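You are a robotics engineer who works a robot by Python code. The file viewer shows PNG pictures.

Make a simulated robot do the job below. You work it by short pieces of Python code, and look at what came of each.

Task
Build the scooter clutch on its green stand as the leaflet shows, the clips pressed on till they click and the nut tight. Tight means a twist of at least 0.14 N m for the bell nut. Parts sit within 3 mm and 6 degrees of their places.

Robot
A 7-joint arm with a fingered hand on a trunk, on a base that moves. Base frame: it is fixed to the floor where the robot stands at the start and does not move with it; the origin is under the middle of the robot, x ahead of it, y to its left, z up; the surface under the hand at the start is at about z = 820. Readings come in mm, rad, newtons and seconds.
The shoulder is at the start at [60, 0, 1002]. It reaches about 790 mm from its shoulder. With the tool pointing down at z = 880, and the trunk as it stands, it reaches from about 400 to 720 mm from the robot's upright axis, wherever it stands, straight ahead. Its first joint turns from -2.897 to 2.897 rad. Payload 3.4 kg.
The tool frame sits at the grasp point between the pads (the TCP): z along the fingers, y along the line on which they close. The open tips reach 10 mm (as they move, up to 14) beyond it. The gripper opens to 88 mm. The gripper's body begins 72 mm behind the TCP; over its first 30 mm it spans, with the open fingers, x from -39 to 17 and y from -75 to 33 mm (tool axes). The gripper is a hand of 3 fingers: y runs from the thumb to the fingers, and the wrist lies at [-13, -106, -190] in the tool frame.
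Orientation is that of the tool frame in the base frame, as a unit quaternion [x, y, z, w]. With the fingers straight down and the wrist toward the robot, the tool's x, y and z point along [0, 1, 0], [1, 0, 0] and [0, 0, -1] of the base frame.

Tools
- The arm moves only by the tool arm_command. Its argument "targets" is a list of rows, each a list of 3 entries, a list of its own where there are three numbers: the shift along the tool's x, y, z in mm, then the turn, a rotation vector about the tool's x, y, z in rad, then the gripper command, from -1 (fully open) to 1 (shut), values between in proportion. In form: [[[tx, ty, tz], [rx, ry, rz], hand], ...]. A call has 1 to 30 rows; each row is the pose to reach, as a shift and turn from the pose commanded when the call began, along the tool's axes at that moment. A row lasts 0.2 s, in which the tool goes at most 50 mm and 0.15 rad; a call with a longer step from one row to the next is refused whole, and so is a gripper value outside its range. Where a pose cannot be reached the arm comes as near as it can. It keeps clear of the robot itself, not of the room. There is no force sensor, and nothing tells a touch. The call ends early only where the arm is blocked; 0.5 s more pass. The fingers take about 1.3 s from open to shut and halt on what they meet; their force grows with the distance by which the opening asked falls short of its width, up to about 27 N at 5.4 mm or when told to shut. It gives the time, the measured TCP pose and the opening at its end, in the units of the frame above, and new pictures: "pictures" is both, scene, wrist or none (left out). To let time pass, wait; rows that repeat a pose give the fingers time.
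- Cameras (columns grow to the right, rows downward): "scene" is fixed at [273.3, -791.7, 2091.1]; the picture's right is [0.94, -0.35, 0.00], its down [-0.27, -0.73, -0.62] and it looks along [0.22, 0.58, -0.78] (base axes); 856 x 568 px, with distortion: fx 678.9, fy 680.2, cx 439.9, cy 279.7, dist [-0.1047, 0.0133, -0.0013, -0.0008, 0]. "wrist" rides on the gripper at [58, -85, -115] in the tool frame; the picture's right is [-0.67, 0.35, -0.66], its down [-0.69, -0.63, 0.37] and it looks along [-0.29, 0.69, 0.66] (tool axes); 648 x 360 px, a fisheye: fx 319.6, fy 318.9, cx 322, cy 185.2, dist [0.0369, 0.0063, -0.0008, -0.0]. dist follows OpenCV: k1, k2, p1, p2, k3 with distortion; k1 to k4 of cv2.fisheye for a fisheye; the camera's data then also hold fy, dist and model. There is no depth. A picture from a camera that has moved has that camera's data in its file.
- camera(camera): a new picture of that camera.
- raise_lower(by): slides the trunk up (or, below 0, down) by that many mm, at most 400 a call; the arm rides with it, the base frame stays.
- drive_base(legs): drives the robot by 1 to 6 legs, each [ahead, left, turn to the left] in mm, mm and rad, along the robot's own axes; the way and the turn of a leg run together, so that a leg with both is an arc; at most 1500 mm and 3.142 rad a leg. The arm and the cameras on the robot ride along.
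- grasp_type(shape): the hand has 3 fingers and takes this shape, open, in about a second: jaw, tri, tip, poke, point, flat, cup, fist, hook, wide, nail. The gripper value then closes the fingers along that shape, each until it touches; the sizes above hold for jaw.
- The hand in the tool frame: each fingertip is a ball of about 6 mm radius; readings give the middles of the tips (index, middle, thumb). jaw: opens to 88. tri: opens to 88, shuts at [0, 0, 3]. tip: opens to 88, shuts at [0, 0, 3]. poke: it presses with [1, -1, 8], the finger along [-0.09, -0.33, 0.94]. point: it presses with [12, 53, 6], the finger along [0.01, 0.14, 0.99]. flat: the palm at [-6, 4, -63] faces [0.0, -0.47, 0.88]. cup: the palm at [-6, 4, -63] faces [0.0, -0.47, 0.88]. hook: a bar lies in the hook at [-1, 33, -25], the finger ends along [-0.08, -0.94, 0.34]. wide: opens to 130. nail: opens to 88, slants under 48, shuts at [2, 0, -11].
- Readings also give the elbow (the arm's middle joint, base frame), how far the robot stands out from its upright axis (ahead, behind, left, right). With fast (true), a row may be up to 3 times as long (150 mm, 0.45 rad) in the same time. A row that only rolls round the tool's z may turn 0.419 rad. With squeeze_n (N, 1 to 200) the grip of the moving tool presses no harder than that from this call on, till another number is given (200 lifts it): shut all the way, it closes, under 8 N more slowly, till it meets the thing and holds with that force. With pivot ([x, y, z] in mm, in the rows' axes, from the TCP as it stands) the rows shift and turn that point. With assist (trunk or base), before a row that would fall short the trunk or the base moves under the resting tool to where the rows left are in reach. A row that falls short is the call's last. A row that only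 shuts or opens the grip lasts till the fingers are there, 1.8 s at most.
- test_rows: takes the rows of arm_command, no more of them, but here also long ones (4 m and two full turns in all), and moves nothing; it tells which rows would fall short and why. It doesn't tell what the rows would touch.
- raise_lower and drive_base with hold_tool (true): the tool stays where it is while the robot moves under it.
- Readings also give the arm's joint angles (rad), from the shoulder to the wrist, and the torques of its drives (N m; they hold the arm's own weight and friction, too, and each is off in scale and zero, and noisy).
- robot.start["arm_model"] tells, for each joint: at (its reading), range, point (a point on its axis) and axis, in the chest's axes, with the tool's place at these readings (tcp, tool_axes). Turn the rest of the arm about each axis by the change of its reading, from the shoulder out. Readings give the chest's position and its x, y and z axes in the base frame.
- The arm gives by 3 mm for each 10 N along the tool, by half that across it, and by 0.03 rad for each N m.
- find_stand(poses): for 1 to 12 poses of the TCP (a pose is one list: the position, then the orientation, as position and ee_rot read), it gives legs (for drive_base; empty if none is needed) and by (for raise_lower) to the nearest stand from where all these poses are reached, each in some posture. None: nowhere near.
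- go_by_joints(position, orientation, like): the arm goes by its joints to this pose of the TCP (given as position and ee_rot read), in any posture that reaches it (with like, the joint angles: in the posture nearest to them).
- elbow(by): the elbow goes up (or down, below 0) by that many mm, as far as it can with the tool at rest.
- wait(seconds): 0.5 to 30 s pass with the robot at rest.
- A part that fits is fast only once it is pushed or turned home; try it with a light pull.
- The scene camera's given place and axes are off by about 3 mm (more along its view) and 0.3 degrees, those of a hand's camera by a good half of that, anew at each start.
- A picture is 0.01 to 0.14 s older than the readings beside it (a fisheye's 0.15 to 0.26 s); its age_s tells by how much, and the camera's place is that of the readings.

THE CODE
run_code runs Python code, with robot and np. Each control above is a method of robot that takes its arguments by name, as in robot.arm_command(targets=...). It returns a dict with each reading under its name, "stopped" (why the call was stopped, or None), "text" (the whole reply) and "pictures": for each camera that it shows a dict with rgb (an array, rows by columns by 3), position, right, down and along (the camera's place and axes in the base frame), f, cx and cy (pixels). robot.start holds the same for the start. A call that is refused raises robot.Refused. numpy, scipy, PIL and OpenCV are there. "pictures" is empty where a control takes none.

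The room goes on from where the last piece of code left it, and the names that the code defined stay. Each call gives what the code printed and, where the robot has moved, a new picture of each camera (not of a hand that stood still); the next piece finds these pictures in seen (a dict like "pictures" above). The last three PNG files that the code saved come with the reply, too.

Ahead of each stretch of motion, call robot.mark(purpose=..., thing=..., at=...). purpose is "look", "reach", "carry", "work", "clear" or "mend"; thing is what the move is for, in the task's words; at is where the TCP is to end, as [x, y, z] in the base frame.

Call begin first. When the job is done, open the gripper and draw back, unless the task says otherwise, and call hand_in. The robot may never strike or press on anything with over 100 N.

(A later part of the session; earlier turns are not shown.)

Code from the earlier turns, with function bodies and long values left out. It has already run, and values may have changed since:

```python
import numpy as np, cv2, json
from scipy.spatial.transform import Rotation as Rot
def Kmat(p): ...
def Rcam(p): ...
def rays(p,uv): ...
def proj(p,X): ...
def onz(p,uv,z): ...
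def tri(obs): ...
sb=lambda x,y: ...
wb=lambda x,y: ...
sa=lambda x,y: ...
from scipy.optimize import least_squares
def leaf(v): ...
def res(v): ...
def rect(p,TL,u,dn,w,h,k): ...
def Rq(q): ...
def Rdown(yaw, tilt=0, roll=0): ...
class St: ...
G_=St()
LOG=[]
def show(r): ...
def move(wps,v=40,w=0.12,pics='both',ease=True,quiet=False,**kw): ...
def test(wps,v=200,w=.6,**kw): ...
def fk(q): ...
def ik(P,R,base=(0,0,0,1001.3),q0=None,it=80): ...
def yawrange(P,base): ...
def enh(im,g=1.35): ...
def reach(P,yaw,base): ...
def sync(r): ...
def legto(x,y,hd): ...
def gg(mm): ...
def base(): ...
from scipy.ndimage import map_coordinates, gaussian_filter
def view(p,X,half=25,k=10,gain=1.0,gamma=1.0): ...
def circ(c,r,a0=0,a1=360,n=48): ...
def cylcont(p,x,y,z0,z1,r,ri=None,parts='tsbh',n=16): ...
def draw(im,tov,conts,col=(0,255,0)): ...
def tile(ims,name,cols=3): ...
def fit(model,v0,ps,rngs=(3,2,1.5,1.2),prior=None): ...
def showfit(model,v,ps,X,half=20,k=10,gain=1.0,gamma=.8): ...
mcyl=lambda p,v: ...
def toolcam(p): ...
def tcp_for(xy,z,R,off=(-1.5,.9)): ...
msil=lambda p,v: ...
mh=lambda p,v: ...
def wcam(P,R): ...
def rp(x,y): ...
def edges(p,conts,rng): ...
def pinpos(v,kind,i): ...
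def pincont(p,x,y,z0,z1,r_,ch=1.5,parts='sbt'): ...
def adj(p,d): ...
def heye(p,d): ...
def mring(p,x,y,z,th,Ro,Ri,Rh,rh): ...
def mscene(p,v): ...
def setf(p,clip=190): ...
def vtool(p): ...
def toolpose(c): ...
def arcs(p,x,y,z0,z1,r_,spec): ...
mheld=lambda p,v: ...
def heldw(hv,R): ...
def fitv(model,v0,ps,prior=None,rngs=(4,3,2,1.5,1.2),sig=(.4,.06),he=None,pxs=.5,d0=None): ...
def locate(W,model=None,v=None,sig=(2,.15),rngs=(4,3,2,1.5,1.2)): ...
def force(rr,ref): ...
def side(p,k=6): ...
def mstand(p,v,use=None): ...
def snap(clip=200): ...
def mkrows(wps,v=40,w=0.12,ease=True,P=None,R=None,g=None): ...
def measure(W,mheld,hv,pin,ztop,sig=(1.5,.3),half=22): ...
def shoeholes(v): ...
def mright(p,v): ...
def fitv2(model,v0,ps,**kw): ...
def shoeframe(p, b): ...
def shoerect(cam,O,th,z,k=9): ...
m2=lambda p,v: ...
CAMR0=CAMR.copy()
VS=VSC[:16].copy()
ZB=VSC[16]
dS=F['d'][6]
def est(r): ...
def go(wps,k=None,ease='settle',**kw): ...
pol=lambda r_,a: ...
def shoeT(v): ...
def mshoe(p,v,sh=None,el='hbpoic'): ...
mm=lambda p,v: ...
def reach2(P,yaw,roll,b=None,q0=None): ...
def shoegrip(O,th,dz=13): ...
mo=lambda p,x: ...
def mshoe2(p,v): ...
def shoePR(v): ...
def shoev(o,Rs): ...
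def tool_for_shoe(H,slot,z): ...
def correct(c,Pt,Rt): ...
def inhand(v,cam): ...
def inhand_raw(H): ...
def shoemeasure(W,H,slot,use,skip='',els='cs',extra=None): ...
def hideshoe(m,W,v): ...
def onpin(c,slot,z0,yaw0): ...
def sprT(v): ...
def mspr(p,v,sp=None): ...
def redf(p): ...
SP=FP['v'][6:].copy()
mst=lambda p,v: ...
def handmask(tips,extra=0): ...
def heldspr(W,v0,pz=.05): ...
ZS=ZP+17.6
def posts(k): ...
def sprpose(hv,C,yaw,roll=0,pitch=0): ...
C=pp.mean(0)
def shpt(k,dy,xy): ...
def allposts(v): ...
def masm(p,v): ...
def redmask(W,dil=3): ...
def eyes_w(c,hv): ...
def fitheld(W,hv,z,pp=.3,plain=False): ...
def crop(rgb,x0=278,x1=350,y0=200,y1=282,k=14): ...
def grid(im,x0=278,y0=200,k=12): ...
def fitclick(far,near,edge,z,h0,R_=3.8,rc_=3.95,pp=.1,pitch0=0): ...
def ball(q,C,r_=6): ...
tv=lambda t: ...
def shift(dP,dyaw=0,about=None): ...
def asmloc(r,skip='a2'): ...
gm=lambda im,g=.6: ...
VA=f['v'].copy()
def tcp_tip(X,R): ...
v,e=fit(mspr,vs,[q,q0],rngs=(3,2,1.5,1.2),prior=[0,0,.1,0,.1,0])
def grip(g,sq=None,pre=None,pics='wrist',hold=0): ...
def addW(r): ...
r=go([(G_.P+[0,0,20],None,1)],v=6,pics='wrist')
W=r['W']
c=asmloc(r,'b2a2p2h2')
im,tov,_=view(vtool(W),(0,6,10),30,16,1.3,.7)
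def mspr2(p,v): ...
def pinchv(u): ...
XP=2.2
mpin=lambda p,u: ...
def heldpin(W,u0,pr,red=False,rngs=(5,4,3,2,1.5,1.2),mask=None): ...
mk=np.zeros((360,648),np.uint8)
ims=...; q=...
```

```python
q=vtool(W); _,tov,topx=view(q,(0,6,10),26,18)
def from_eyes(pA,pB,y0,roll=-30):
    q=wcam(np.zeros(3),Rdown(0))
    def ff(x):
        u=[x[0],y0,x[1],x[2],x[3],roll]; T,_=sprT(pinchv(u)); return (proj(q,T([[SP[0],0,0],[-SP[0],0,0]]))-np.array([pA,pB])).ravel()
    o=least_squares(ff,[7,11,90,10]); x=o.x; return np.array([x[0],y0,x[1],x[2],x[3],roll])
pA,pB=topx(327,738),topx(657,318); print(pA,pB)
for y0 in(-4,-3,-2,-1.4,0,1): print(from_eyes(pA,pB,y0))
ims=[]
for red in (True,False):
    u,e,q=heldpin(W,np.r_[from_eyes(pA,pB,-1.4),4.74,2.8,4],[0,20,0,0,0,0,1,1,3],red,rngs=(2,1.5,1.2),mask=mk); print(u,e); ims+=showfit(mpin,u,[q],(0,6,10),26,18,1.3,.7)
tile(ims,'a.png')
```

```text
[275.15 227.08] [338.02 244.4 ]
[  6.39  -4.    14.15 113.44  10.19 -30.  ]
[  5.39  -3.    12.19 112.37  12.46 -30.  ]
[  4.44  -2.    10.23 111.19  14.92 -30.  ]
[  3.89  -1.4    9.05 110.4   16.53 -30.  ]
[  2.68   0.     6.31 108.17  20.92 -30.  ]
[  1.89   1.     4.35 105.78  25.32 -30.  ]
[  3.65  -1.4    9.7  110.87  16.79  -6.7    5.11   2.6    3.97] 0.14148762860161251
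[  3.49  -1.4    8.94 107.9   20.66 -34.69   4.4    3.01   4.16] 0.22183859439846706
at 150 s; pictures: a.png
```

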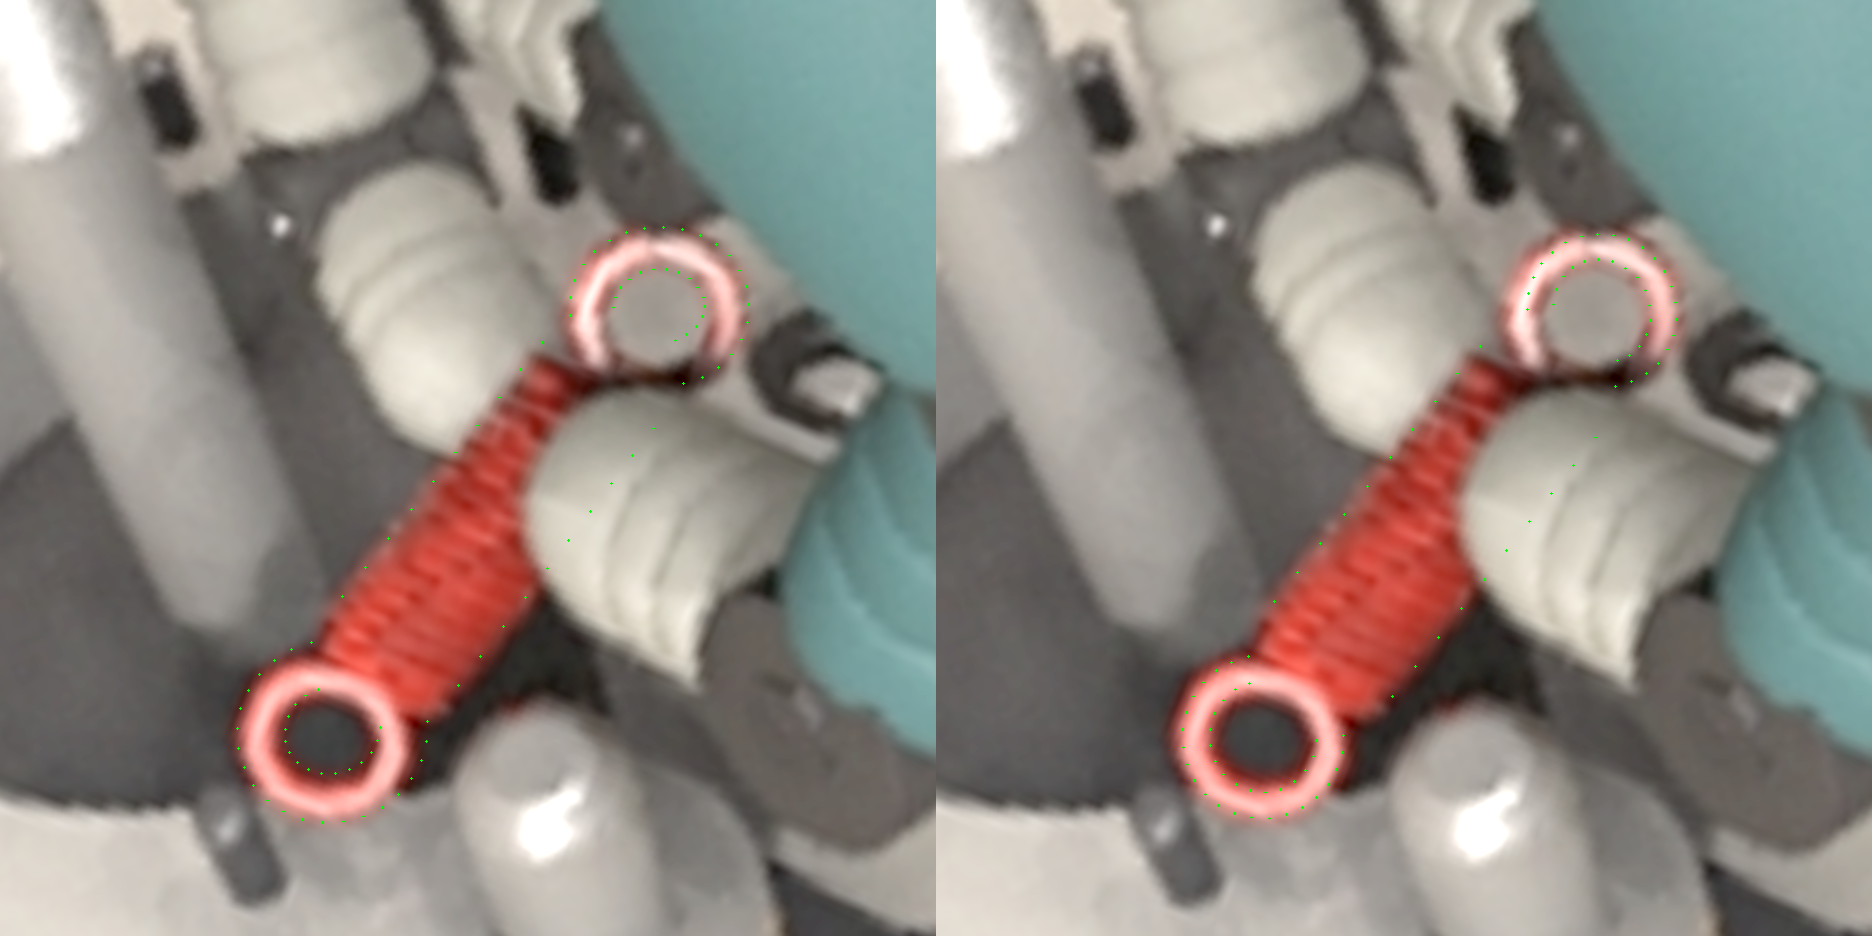

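```python
def from_eyes(pA,pB,y0,roll=-30,x0=(7,11,90,10)):
    q=wcam(np.zeros(3),Rdown(0))
    def ff(x):
        u=[x[0],y0,x[1],x[2],x[3],roll]; T,_=sprT(pinchv(u)); return (proj(q,T([[SP[0],0,0],[-SP[0],0,0]]))-np.array([pA,pB])).ravel()
    o=least_squares(ff,x0); x=o.x; return np.array([x[0],y0,x[1],x[2],x[3],roll])
for y0 in(-4,-3,-2,-1.4,0,1): print(from_eyes(pA,pB,y0,x0=(7,12,85,45)))
rc=robot.camera(camera='wrist'); W2=dict(W); W2['rgb']=rc['pictures']['wrist']['rgb']
tile([gm(crop(W['rgb'],255,360,195,275,9)),gm(crop(W2['rgb'],255,360,195,275,9))],'a.png')
S=adj(seen['scene'],dS); tile([view(S,(*C,ZS+10),40,10,1.3,.7)[0]],'b.png')
```

```text
[  7.42  -4.    14.15  87.37  48.59 -30.  ]
[  6.38  -3.    12.19  88.96  47.21 -30.  ]
[  5.35  -2.    10.23  90.67  45.62 -30.  ]
[  4.73  -1.4    9.05  91.78  44.53 -30.  ]
[  3.31   0.     6.31  94.76  41.31 -30.  ]
[  2.27   1.     4.35  97.7   37.71 -30.  ]
at 150 s; pictures: a.png, b.png
```

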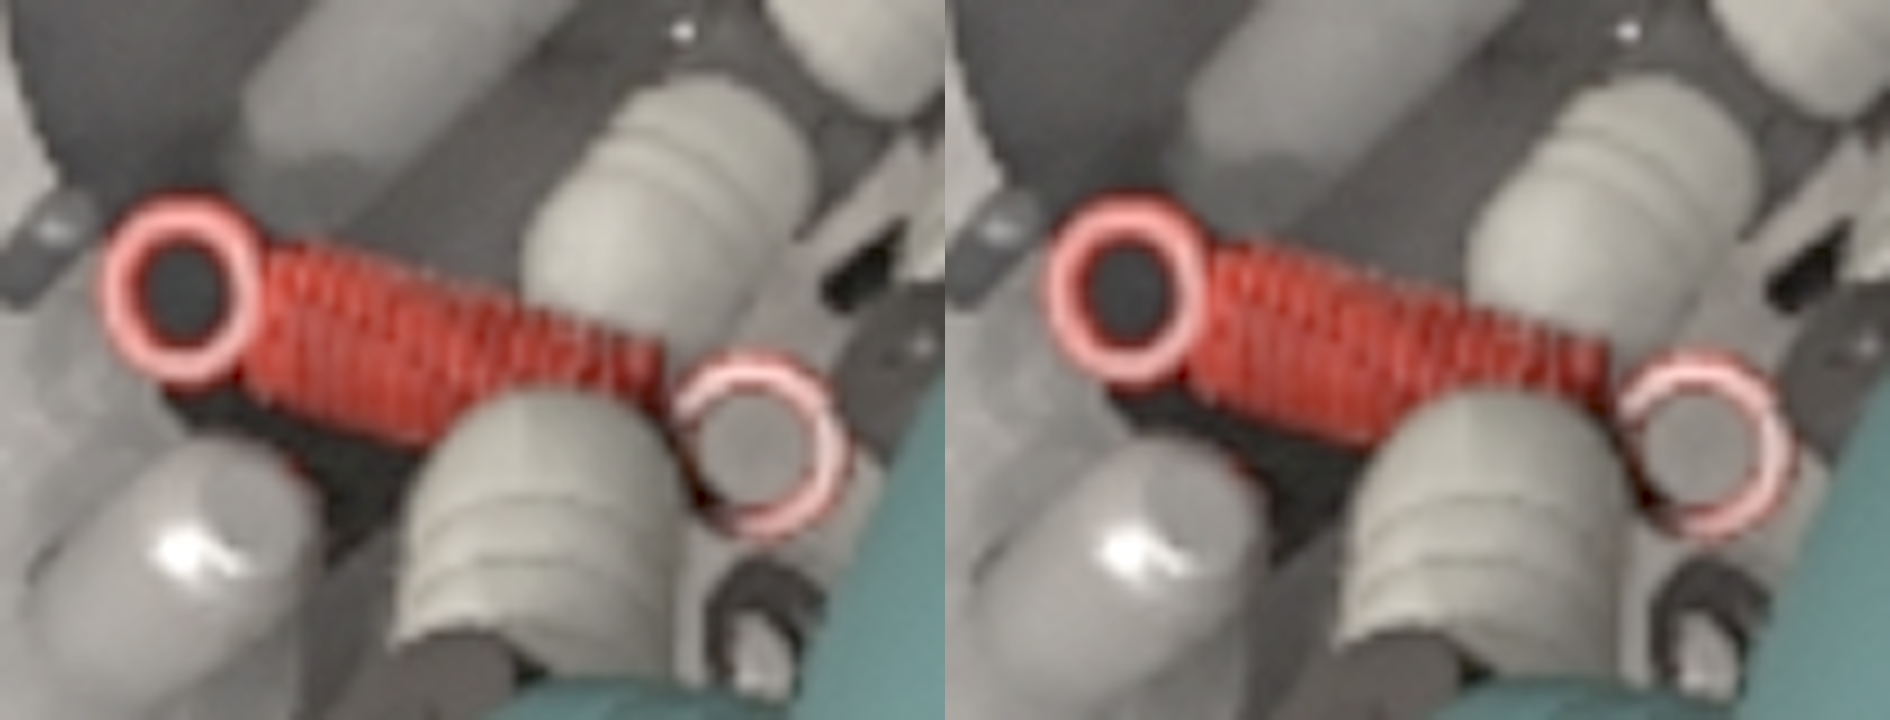

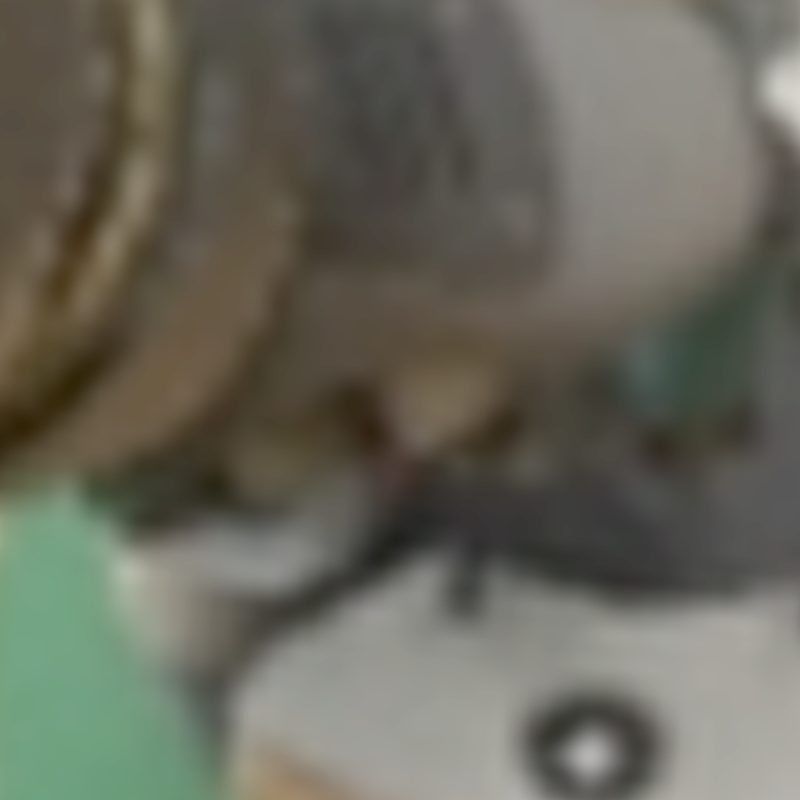

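```python
Rb=Rdown(5,0,12); Pb=tcp_tip([590,-70,ZB+7],Rb); P0=G_.P.copy()
wps=[(P0+[0,-3,22],None,1,18),([520,-5,935],None,1,30),([575,-55,885],Rb,1,35),(Pb+[0,0,17],Rb,1,22)]
print(test(wps))
robot.mark(purpose='mend',thing='spring',at=Pb.tolist())
Wp=W; r=go(wps,pics='both'); W=r['W']
tile([gm(crop(Wp['rgb'],255,360,195,275,9)),gm(crop(W['rgb'],255,360,195,275,9))],'a.png')
```

```text
every row is in reach
fingertips at the last pose, as now bent (base frame): [[598.0, -67.0, 856.0], [589.0, -85.0, 887.0], [581.0, -70.0, 858.0]]
t 152.3 aim [590.4  -68.79 845.98] est-aim [ 1.04 -1.12  0.22] rerr [0.01 0.29 0.  ] gap 1.8 None
   tips [[2.7, 6.0, -10.6], [-7.5, -3.6, -45.0], [1.8, -8.7, -12.5]] q [-0.784, 0.218, -1.131, 2.402, 1.67, 0.34, -1.443] tau [0.05, -3.89, -1.6, -4.05, 0.23, 0.1, -0.06]
at 152 s; pictures: scene, wrist, a.png
```

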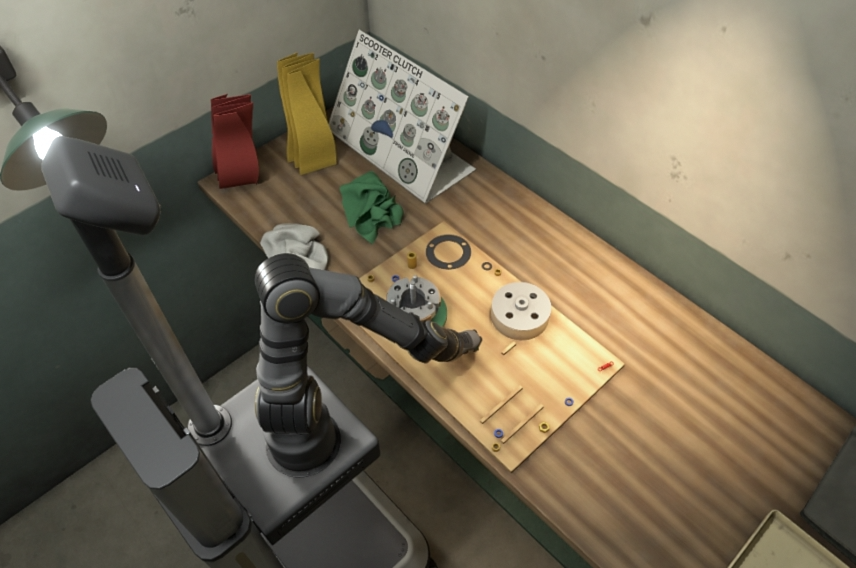

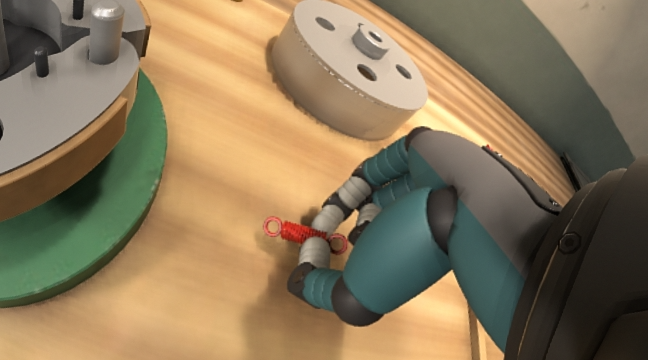

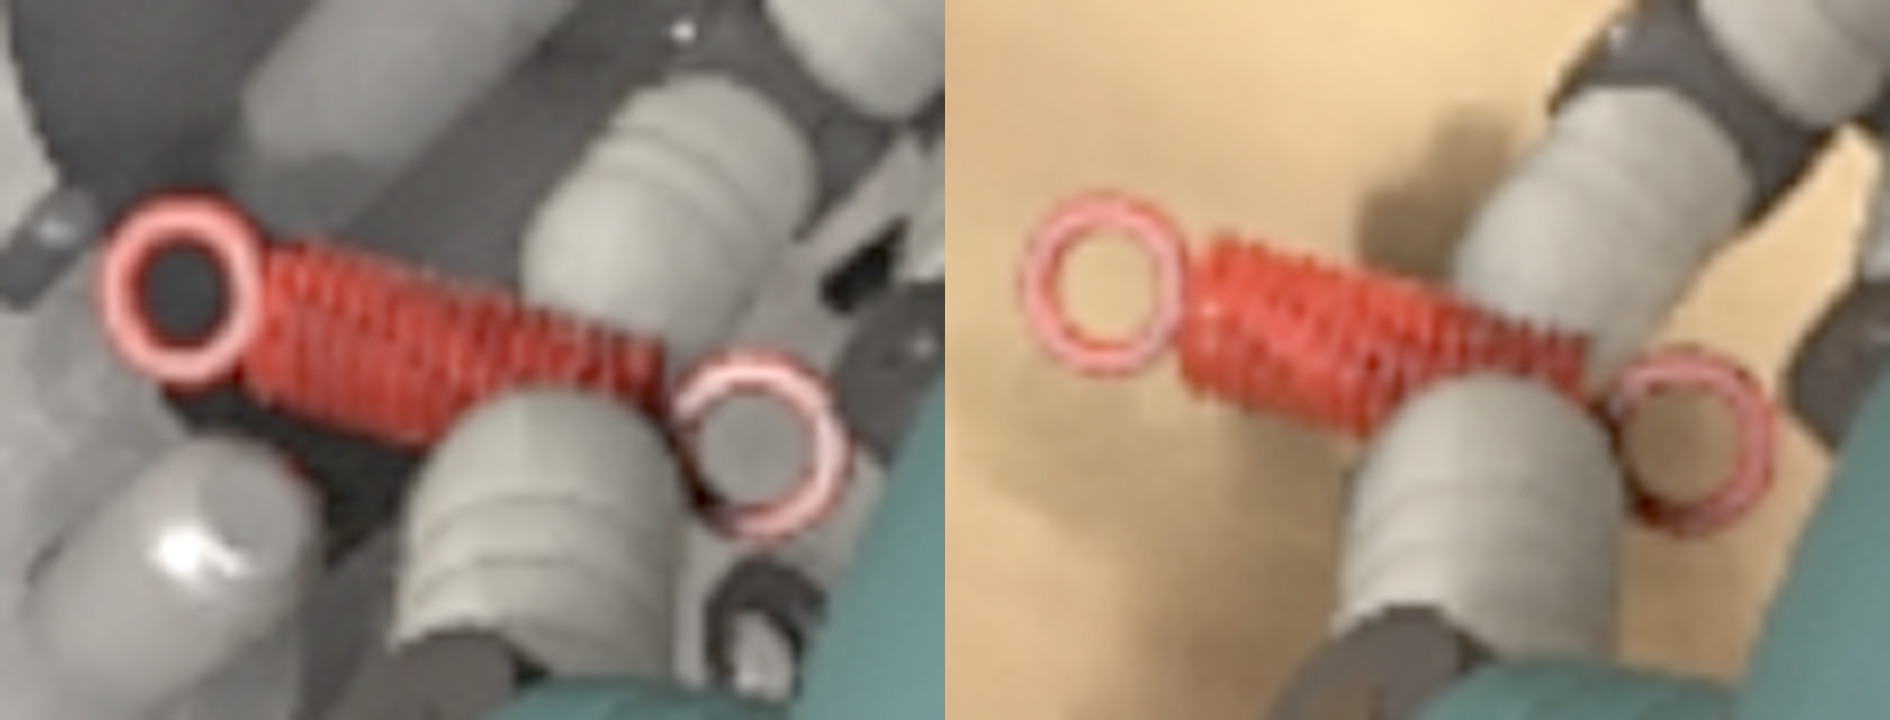

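```python
ref=r; W['hmask']=W['mask']; Pe=toolpose(W)[0]; print(Pe,G_.P)
P1=G_.P+[0,0,-17.5]
r=go([(P1,None,1)],v=5,pics='wrist'); W=r['W']; print(toolpose(W)[0],force(r,ref)); a=W['rgb']
tile([gm(crop(a,255,360,195,275,9))],'a.png')
```

```text
[591.43 -69.91 846.2 ] [591.12 -69.57 846.13]
t 153.8 aim [591.12 -69.57 828.63] est-aim [-0.34  1.74  0.68] rerr [0.01 0.07 0.16] gap 1.8 None
   tips [[2.7, 6.0, -10.6], [-7.5, -3.6, -45.0], [1.8, -8.7, -12.5]] q [-0.745, 0.323, -1.093, 2.409, 1.855, 0.417, -1.576] tau [-0.17, -4.72, -2.21, -3.12, 0.19, 0.13, -0.06]
[590.79 -67.83 829.31] [ 4.35  1.44 -4.6 ]
at 154 s; pictures: scene, wrist, a.png
```

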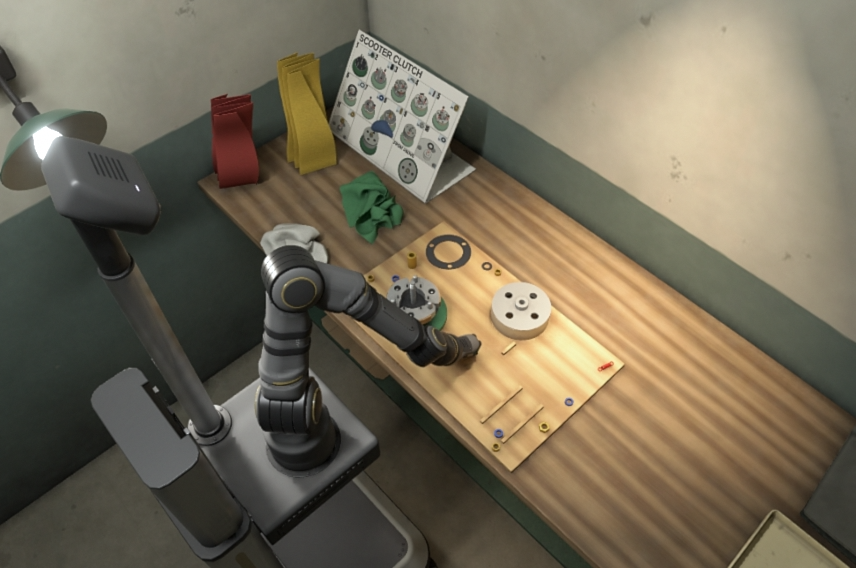

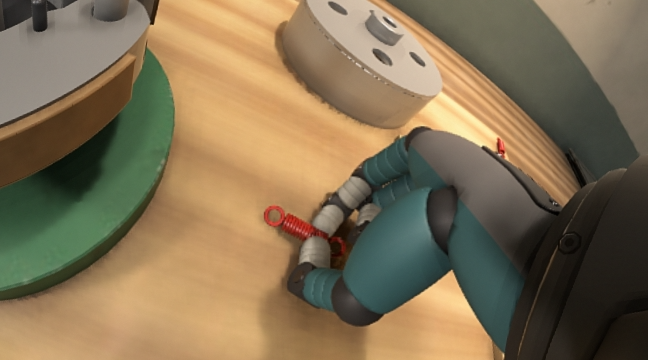

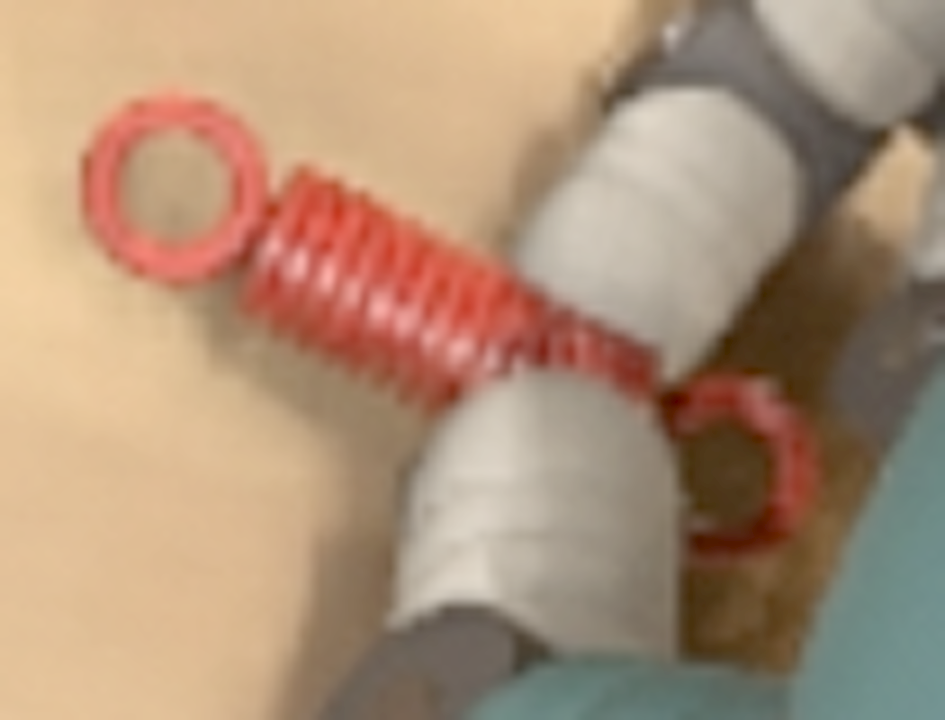

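```python
Pe,Re=toolpose(W)
for y0 in(-3,-2,-1.4):
  for x0 in ((7,12,85,45),(7,11,110,0)):
    u=from_eyes(np.array([273.9,215.6]),np.array([335.4,246.5]),y0,x0=x0); hv=pinchv(u); T,_=sprT(hv)
    rim=T(circ((SP[0],0,0),3.8)); zz=np.array([(Pe+heldw(p,Re))[2] for p in rim]).min()-.95
    print(u,eyes_w(W,hv)[:,2],'lowest',zz)
W['hmask']=W['mask']; W['use']='G'; W['els']=''; W['skip']='p0p1a0b0a1b1h0h1h2sb2'
mm=lambda p,v: masm(p,VA)+[circ((VS[0],VS[1],VS[15]),VS[14],-110,-20,30)]
f=fitv(mm,[0.],[W],prior=[50],sig=(2,.15)); print(f['d'],f['med']); tile(showfit(mm,[0],f['cams'],(550,20,880),60,7),'a.png')
```

```text
[  7.78  -3.    12.96  86.99  30.67 -30.  ] [844.94 835.01] lowest 831.931333945973
[  7.37  -3.    12.96  98.12  15.71 -30.  ] [842.98 840.97] lowest 838.0302093266791
[  6.85  -2.    11.37  91.79  24.73 -30.  ] [842.81 835.99] lowest 833.0075416159351
[  6.78  -2.    11.37  93.57  22.33 -30.  ] [842.46 836.92] lowest 833.9617045278676
[  6.43  -1.4   10.46  92.61  23.69 -30.  ] [841.84 835.58] lowest 832.6050085637205
[  6.43  -1.4   10.46  92.61  23.69 -30.  ] [841.84 835.58] lowest 832.6050300473421
[[2.18 1.97 0.   0.16 0.24 0.15]] [0.3]
at 154 s; pictures: a.png
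```

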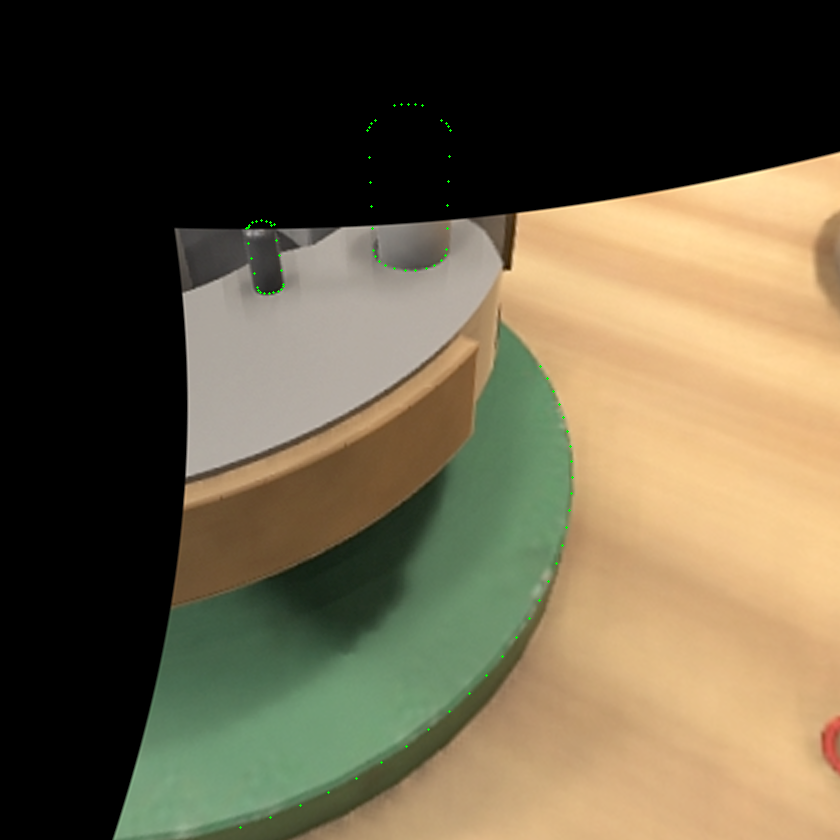

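```python
r=grip(gg(16),None,pre=[0,0,-1.6],hold=2); W=r['W']
tile([gm(crop(W['rgb'],255,360,195,275,9))],'a.png')
```

```text
t 155.6 gap 17.1 tips [[2.2, 14.3, -9.7], [-7.4, -2.8, -40.2], [1.6, -15.0, -12.0]] None
at 156 s; pictures: scene, wrist, a.png
```

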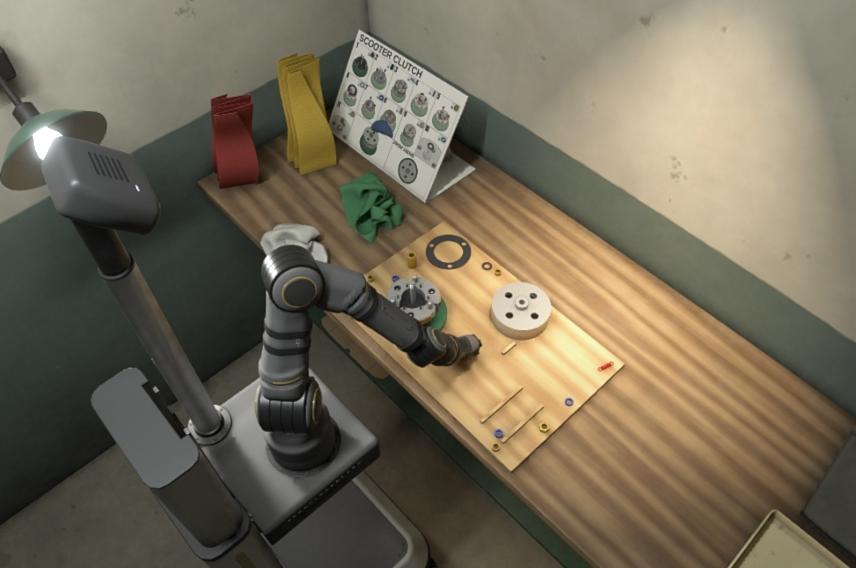

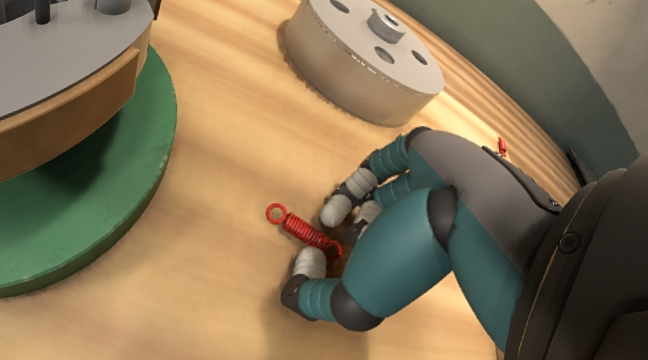

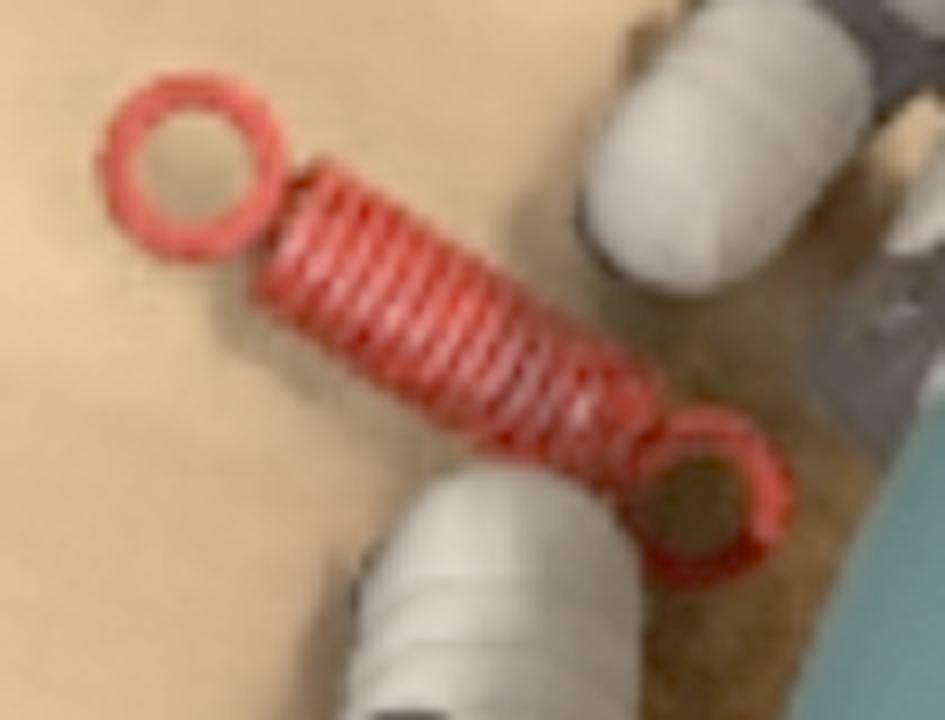

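```python
def fitspr(W,v0,pr,rngs=(3,2,1.5,1.2),mask=None):
    q=dict(W); f=W['rgb'].astype(float); 
    q['_f']=gaussian_filter(np.repeat((np.log(f[...,1:2]+25)*110),3,2),(.4,.4,0))
    if mask is not None: q['mask']=mask
    return fit(mspr2,v0,[q],rngs=rngs,prior=pr)
px=lambda X,Y,x0=255,y0=195,k=9: np.array([x0+X/k-.5,y0+Y/k-.5])
E=onz(W,np.array([px(192,168),px(703,497)]),ZB+3.9); print(E,np.linalg.norm(E[0]-E[1]),toolpose(W)[0])
d=E[0]-E[1]; v0=np.r_[E.mean(0),np.degrees(np.arctan2(d[1],d[0])),0,-36,4.74,2.8,4]
mk=np.zeros((360,648),np.uint8); cv2.circle(mk,(310,262),17,1,-1)
for r0 in (-20,-36,-50):
    v0[5]=r0; vb,e=fitspr(W,v0,[0,0,0,0,20,0,.5,.5,3],mask=mk); print(vb,e)
tile(showfit(mspr2,vb,[W],E.mean(0),26,17,1.2,.7)+[side(W)],'a.png')
```

```text
[[584.63 -46.71 837.18]
 [589.06 -77.7  837.18]] 31.298138980926723 [589.68 -68.16 827.3 ]
[586.9  -62.35 836.59  97.03  -0.   -54.2    4.77   3.19   4.  ] 0.23045407189635927
[587.09 -62.36 836.35  97.07  -0.   -52.88   4.78   3.19   4.  ] 0.21239840090176892
[586.83 -62.33 836.71  97.09  -0.   -53.87   4.76   3.17   3.99] 0.21236048696300358
at 156 s; pictures: a.png
```

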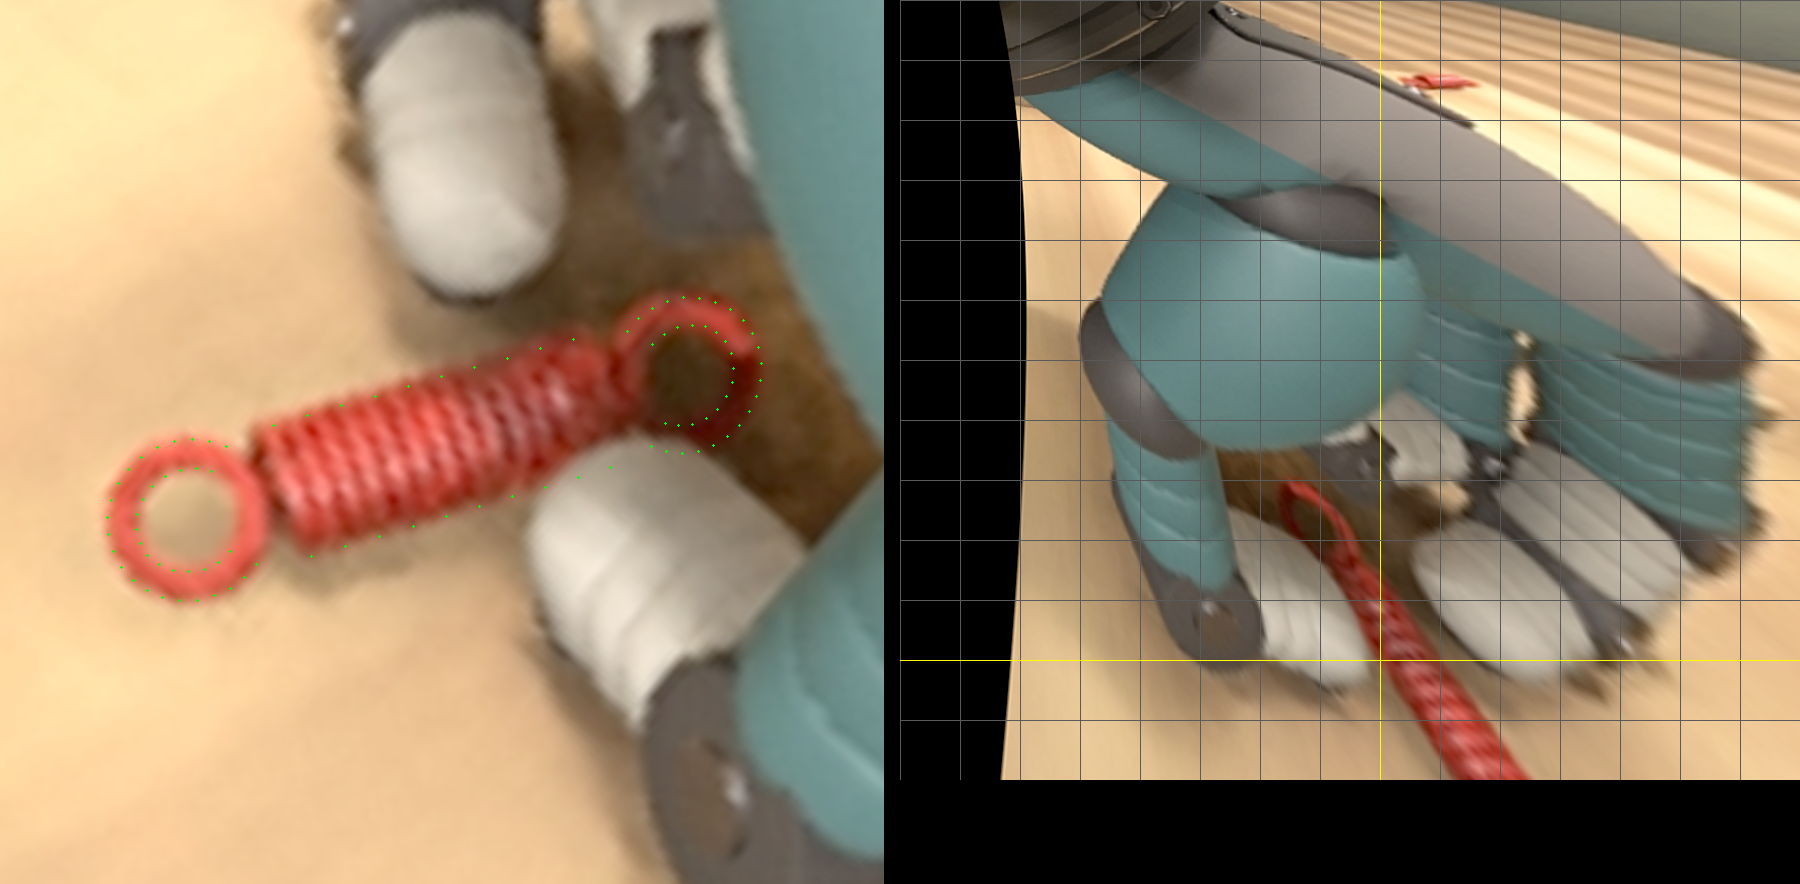

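```python
def mtor(p,v,span=135):
    # v: x,y,z,yaw,pitch,roll,R,rw,rcoil
    T,R=sprT(v[:6]); pc=R.T@(p['position']-np.array(v[:3])); c=[]; sel=p.get('eyes',(1,-1))
    for sg in sel:
        a0=0 if sg>0 else 180; a=np.radians(np.linspace(a0-span,a0+span,28)); rad=np.c_[np.cos(a),np.sin(a),0*a]; X=np.array([sg*SP[0],0,0])+v[6]*rad
        t=np.c_[-np.sin(a),np.cos(a),0*a]; n=np.cross(t,pc-X); n/=np.linalg.norm(n,axis=1)[:,None]; n*=np.sign((n*rad).sum(1))[:,None]
        c+=[T(X+v[7]*n),T(X-v[7]*n)]
    n=np.array([0,-pc[2],pc[1]]); n/=np.linalg.norm(n)
    for sg in (1,-1): c.append(T(np.c_[np.linspace(-SP[4]+1,SP[4]-1,10),np.zeros((10,2))]+sg*v[8]*n))
    return c
def gch(W,mask=None,eyes=(1,-1)):
    q=dict(W); f=W['rgb'].astype(float); q['_f']=gaussian_filter(np.repeat(f[...,1:2]*1.0,3,2),(.4,.4,0)); q['eyes']=eyes
    if mask is not None: q['mask']=mask
    return q
def scanroll(q,v0,rolls,pr):
    out=[]
    for r0 in rolls:
        v=np.array(v0,float); v[5]=r0; p2=list(pr); p2[5]=20; v,e=fit(mtor,v,[q],rngs=(1.5,1.2,1),prior=p2)
        E_,N_,Wt=edges(q,mtor(q,v),1); res=((proj(q,np.vstack(mtor(q,v)))-E_)*N_).sum(1); out.append((r0,np.sqrt((Wt*np.minimum(res**2,.5)).sum()/Wt.sum())))
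    print(' '.join('%d:%.3f'%o for o in out))
mk2=mk.copy(); cv2.circle(mk2,(334,256),6,1,-1)
q=gch(W,mk2); v0=np.r_[vb[:6],3.9,.85,3.9]; pr=[0,0,20,0,20,0,.3,.3,.3]; v0[2]=ZB+3.9
scanroll(q,v0,range(-65,0,5),pr)
vb,e=fit(mtor,v0,[q],rngs=(1.5,1.2,1),prior=pr); print(vb,e)
ims=showfit(mtor,vb,[W],E.mean(0),24,18,1.2,.7)
Wq=LOG[-2]['W']; qq=gch(vtool(Wq),mk); cv2.circle(qq['mask'],(314,252),17,1,-1)
v1=np.r_[pinchv([6.8,-2,11.3,92,24,-36]),3.9,.85,3.9]; scanroll(qq,v1,range(-65,0,5),[0,0,20,0,.5,0,.3,.3,.3]); v1,e=fit(mtor,v1,[qq],rngs=(1.5,1.2,1),prior=[0,0,20,0,.5,0,.3,.3,.3]); print(v1,e)
tile(ims+showfit(mtor,v1,[qq],v1[:3],24,18,1.2,.7),'a.png')
```

```text
-65:0.376 -60:0.335 -55:0.281 -50:0.275 -45:0.258 -40:0.268 -35:0.292 -30:0.308 -25:0.309 -20:0.321 -15:0.333 -10:0.353 -5:0.392
[586.67 -62.27 837.18  97.83   0.   -47.48   3.89   0.94   4.1 ] 0.08497961524551781
-65:0.378 -60:0.358 -55:0.337 -50:0.318 -45:0.313 -40:0.309 -35:0.311 -30:0.313 -25:0.320 -20:0.324 -15:0.324 -10:0.332 -5:0.360
[ -2.2    8.39   8.53  92.89  23.11 -36.88   3.77   1.05   3.95] 0.12077769775215559
at 156 s; pictures: a.png
```

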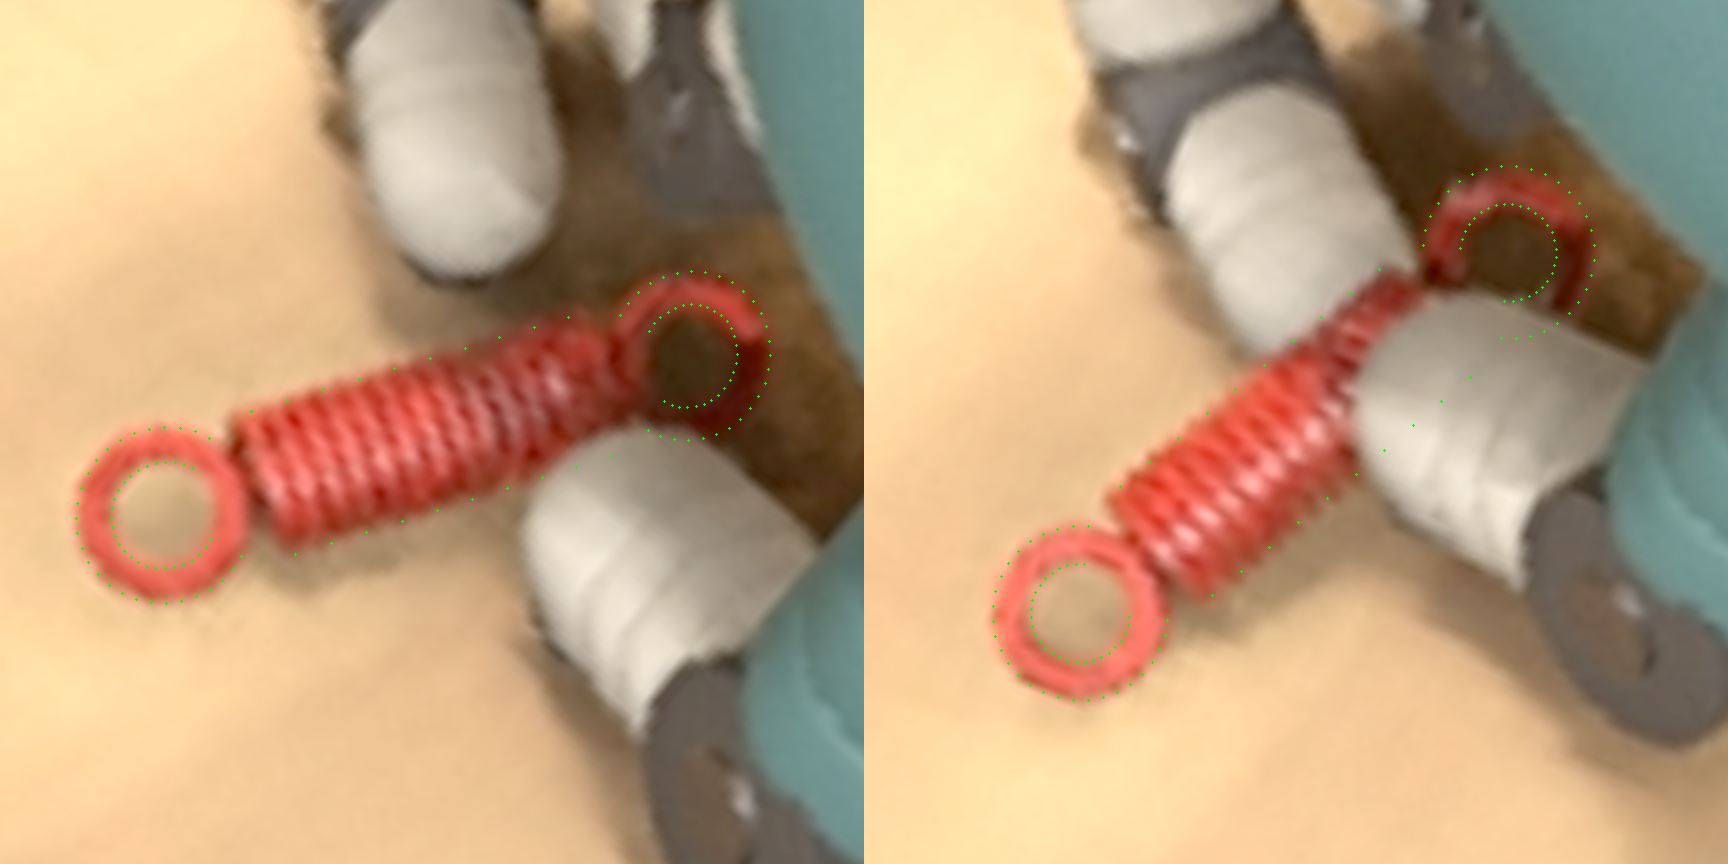

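```python
Pe,Re=toolpose(W); th=Pe+Re@np.array(r['fingertips'][2]); ix=Pe+Re@np.array(r['fingertips'][0])
a=np.radians(vb[3]); ax=np.array([np.cos(a),np.sin(a),0]); nr=np.array([np.sin(a),-np.cos(a),0])
print('thumb',(th-vb[:3])@ax,(th-vb[:3])@nr,th[2]-ZB,'index',(ix-vb[:3])@ax,(ix-vb[:3])@nr,ix[2]-ZB)
pre=-(th-vb[:3])@nr-8.7; P0=G_.P.copy()
P1=P0+nr*pre+[0,0,.3]; P2=P1+nr*4.6+[0,0,2.7]
robot.mark(purpose='mend',thing='spring',at=P2.tolist())
r=go([(P1,None,None,3),(P2,None,None,1.8)],pics='wrist'); Wp=W; W=r['W']; print(toolpose(W)[0]-Pe,P2-P0)
tile([gm(crop(W['rgb'],255,360,195,275,9))],'a.png')
```

```text
thumb -6.448377263674356 -12.793717028759563 6.145479304139712 index -6.824476695795444 16.514110869672823 3.8983092854219876
t 157.3 aim [599.6  -67.69 830.3 ] est-aim [-1.42  1.08 -0.31] rerr [ 0.    0.06 -0.06] gap 17.1 None
   tips [[2.2, 14.3, -9.7], [-7.4, -2.8, -40.2], [1.6, -15.0, -12.0]] q [-0.723, 0.349, -1.073, 2.377, 1.831, 0.429, -1.536] tau [-0.59, -6.25, -2.93, -3.46, 0.16, 0.03, -0.02]
[8.5  1.55 2.7 ] [8.61 1.18 3.  ]
at 157 s; pictures: scene, wrist, a.png
```

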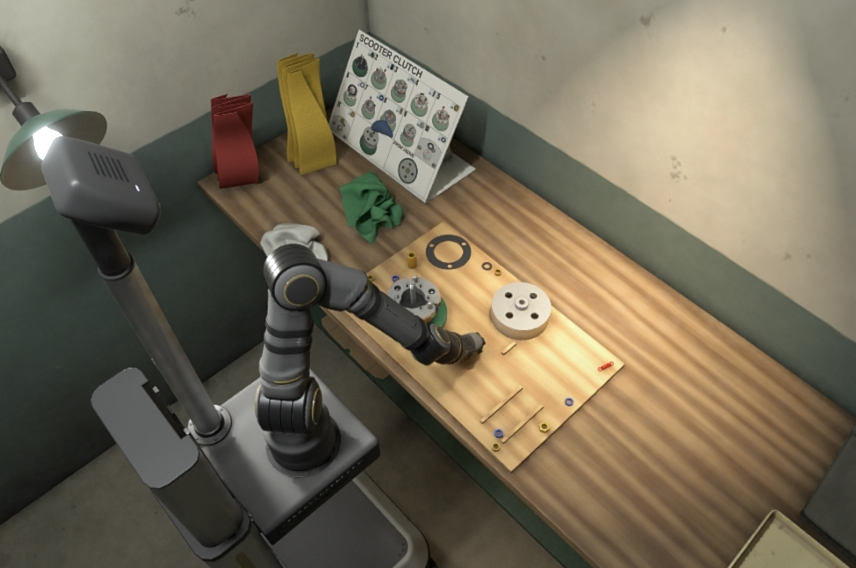

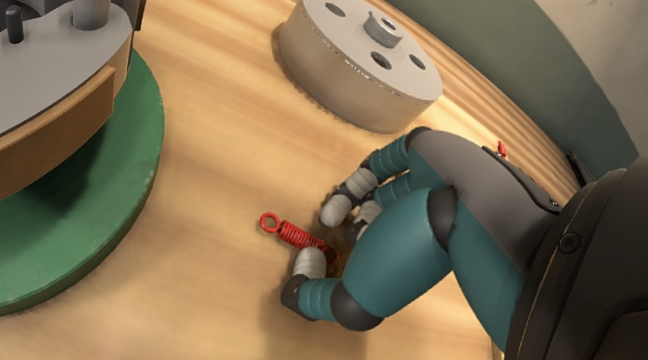

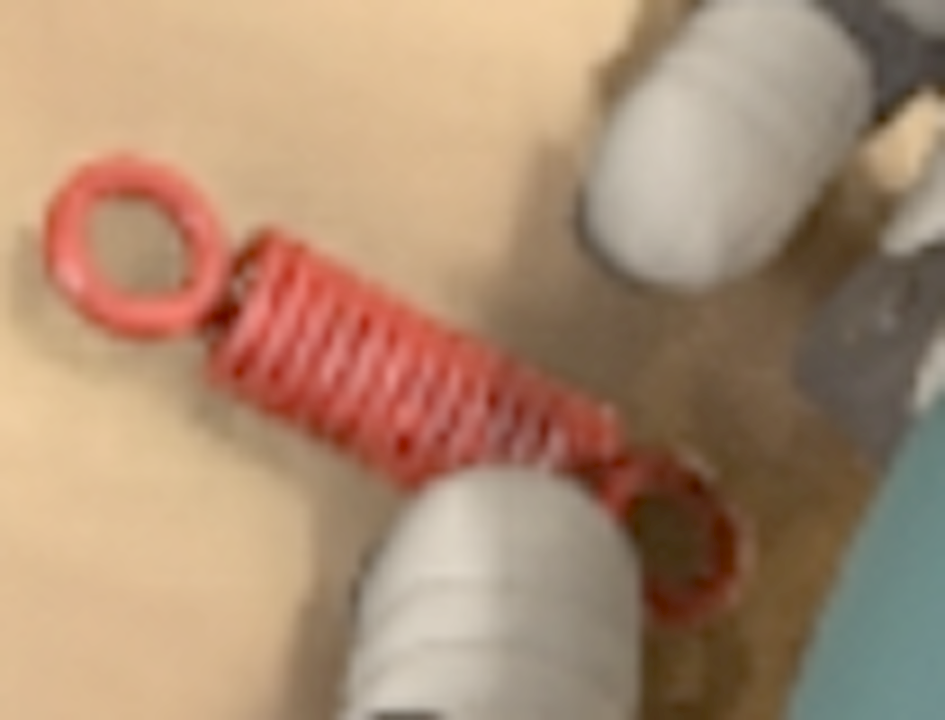

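```python
E=onz(W,np.array([px(135,247),px(680,540)]),ZB+3.9); print(E,np.linalg.norm(E[0]-E[1]))
d=E[0]-E[1]; v0=np.r_[E.mean(0),np.degrees(np.arctan2(d[1],d[0])),0,0,3.89,.94,4.1]
q=gch(W,mk,eyes=(1,)); pr=[0,0,20,0,20,0,1,1,1]
scanroll(q,v0,range(-25,25,5),pr)
vb,e=fit(mtor,v0,[q],rngs=(2,1.5,1.2,1),prior=pr); print(vb,e)
tile(showfit(mtor,vb,[W],E.mean(0),24,18,1.2,.7),'a.png')
```

```text
[[589.21 -45.5  837.18]
 [596.47 -77.02 837.18]] 32.34755926084955
-25:0.430 -20:0.391 -15:0.363 -10:0.277 -5:0.253 0:0.248 5:0.267 10:0.320 15:0.377 20:0.418
[592.65 -60.8  837.18 102.8   -0.    -0.32   3.77   1.13   4.18] 0.11548982468304114
at 157 s; pictures: a.png
```

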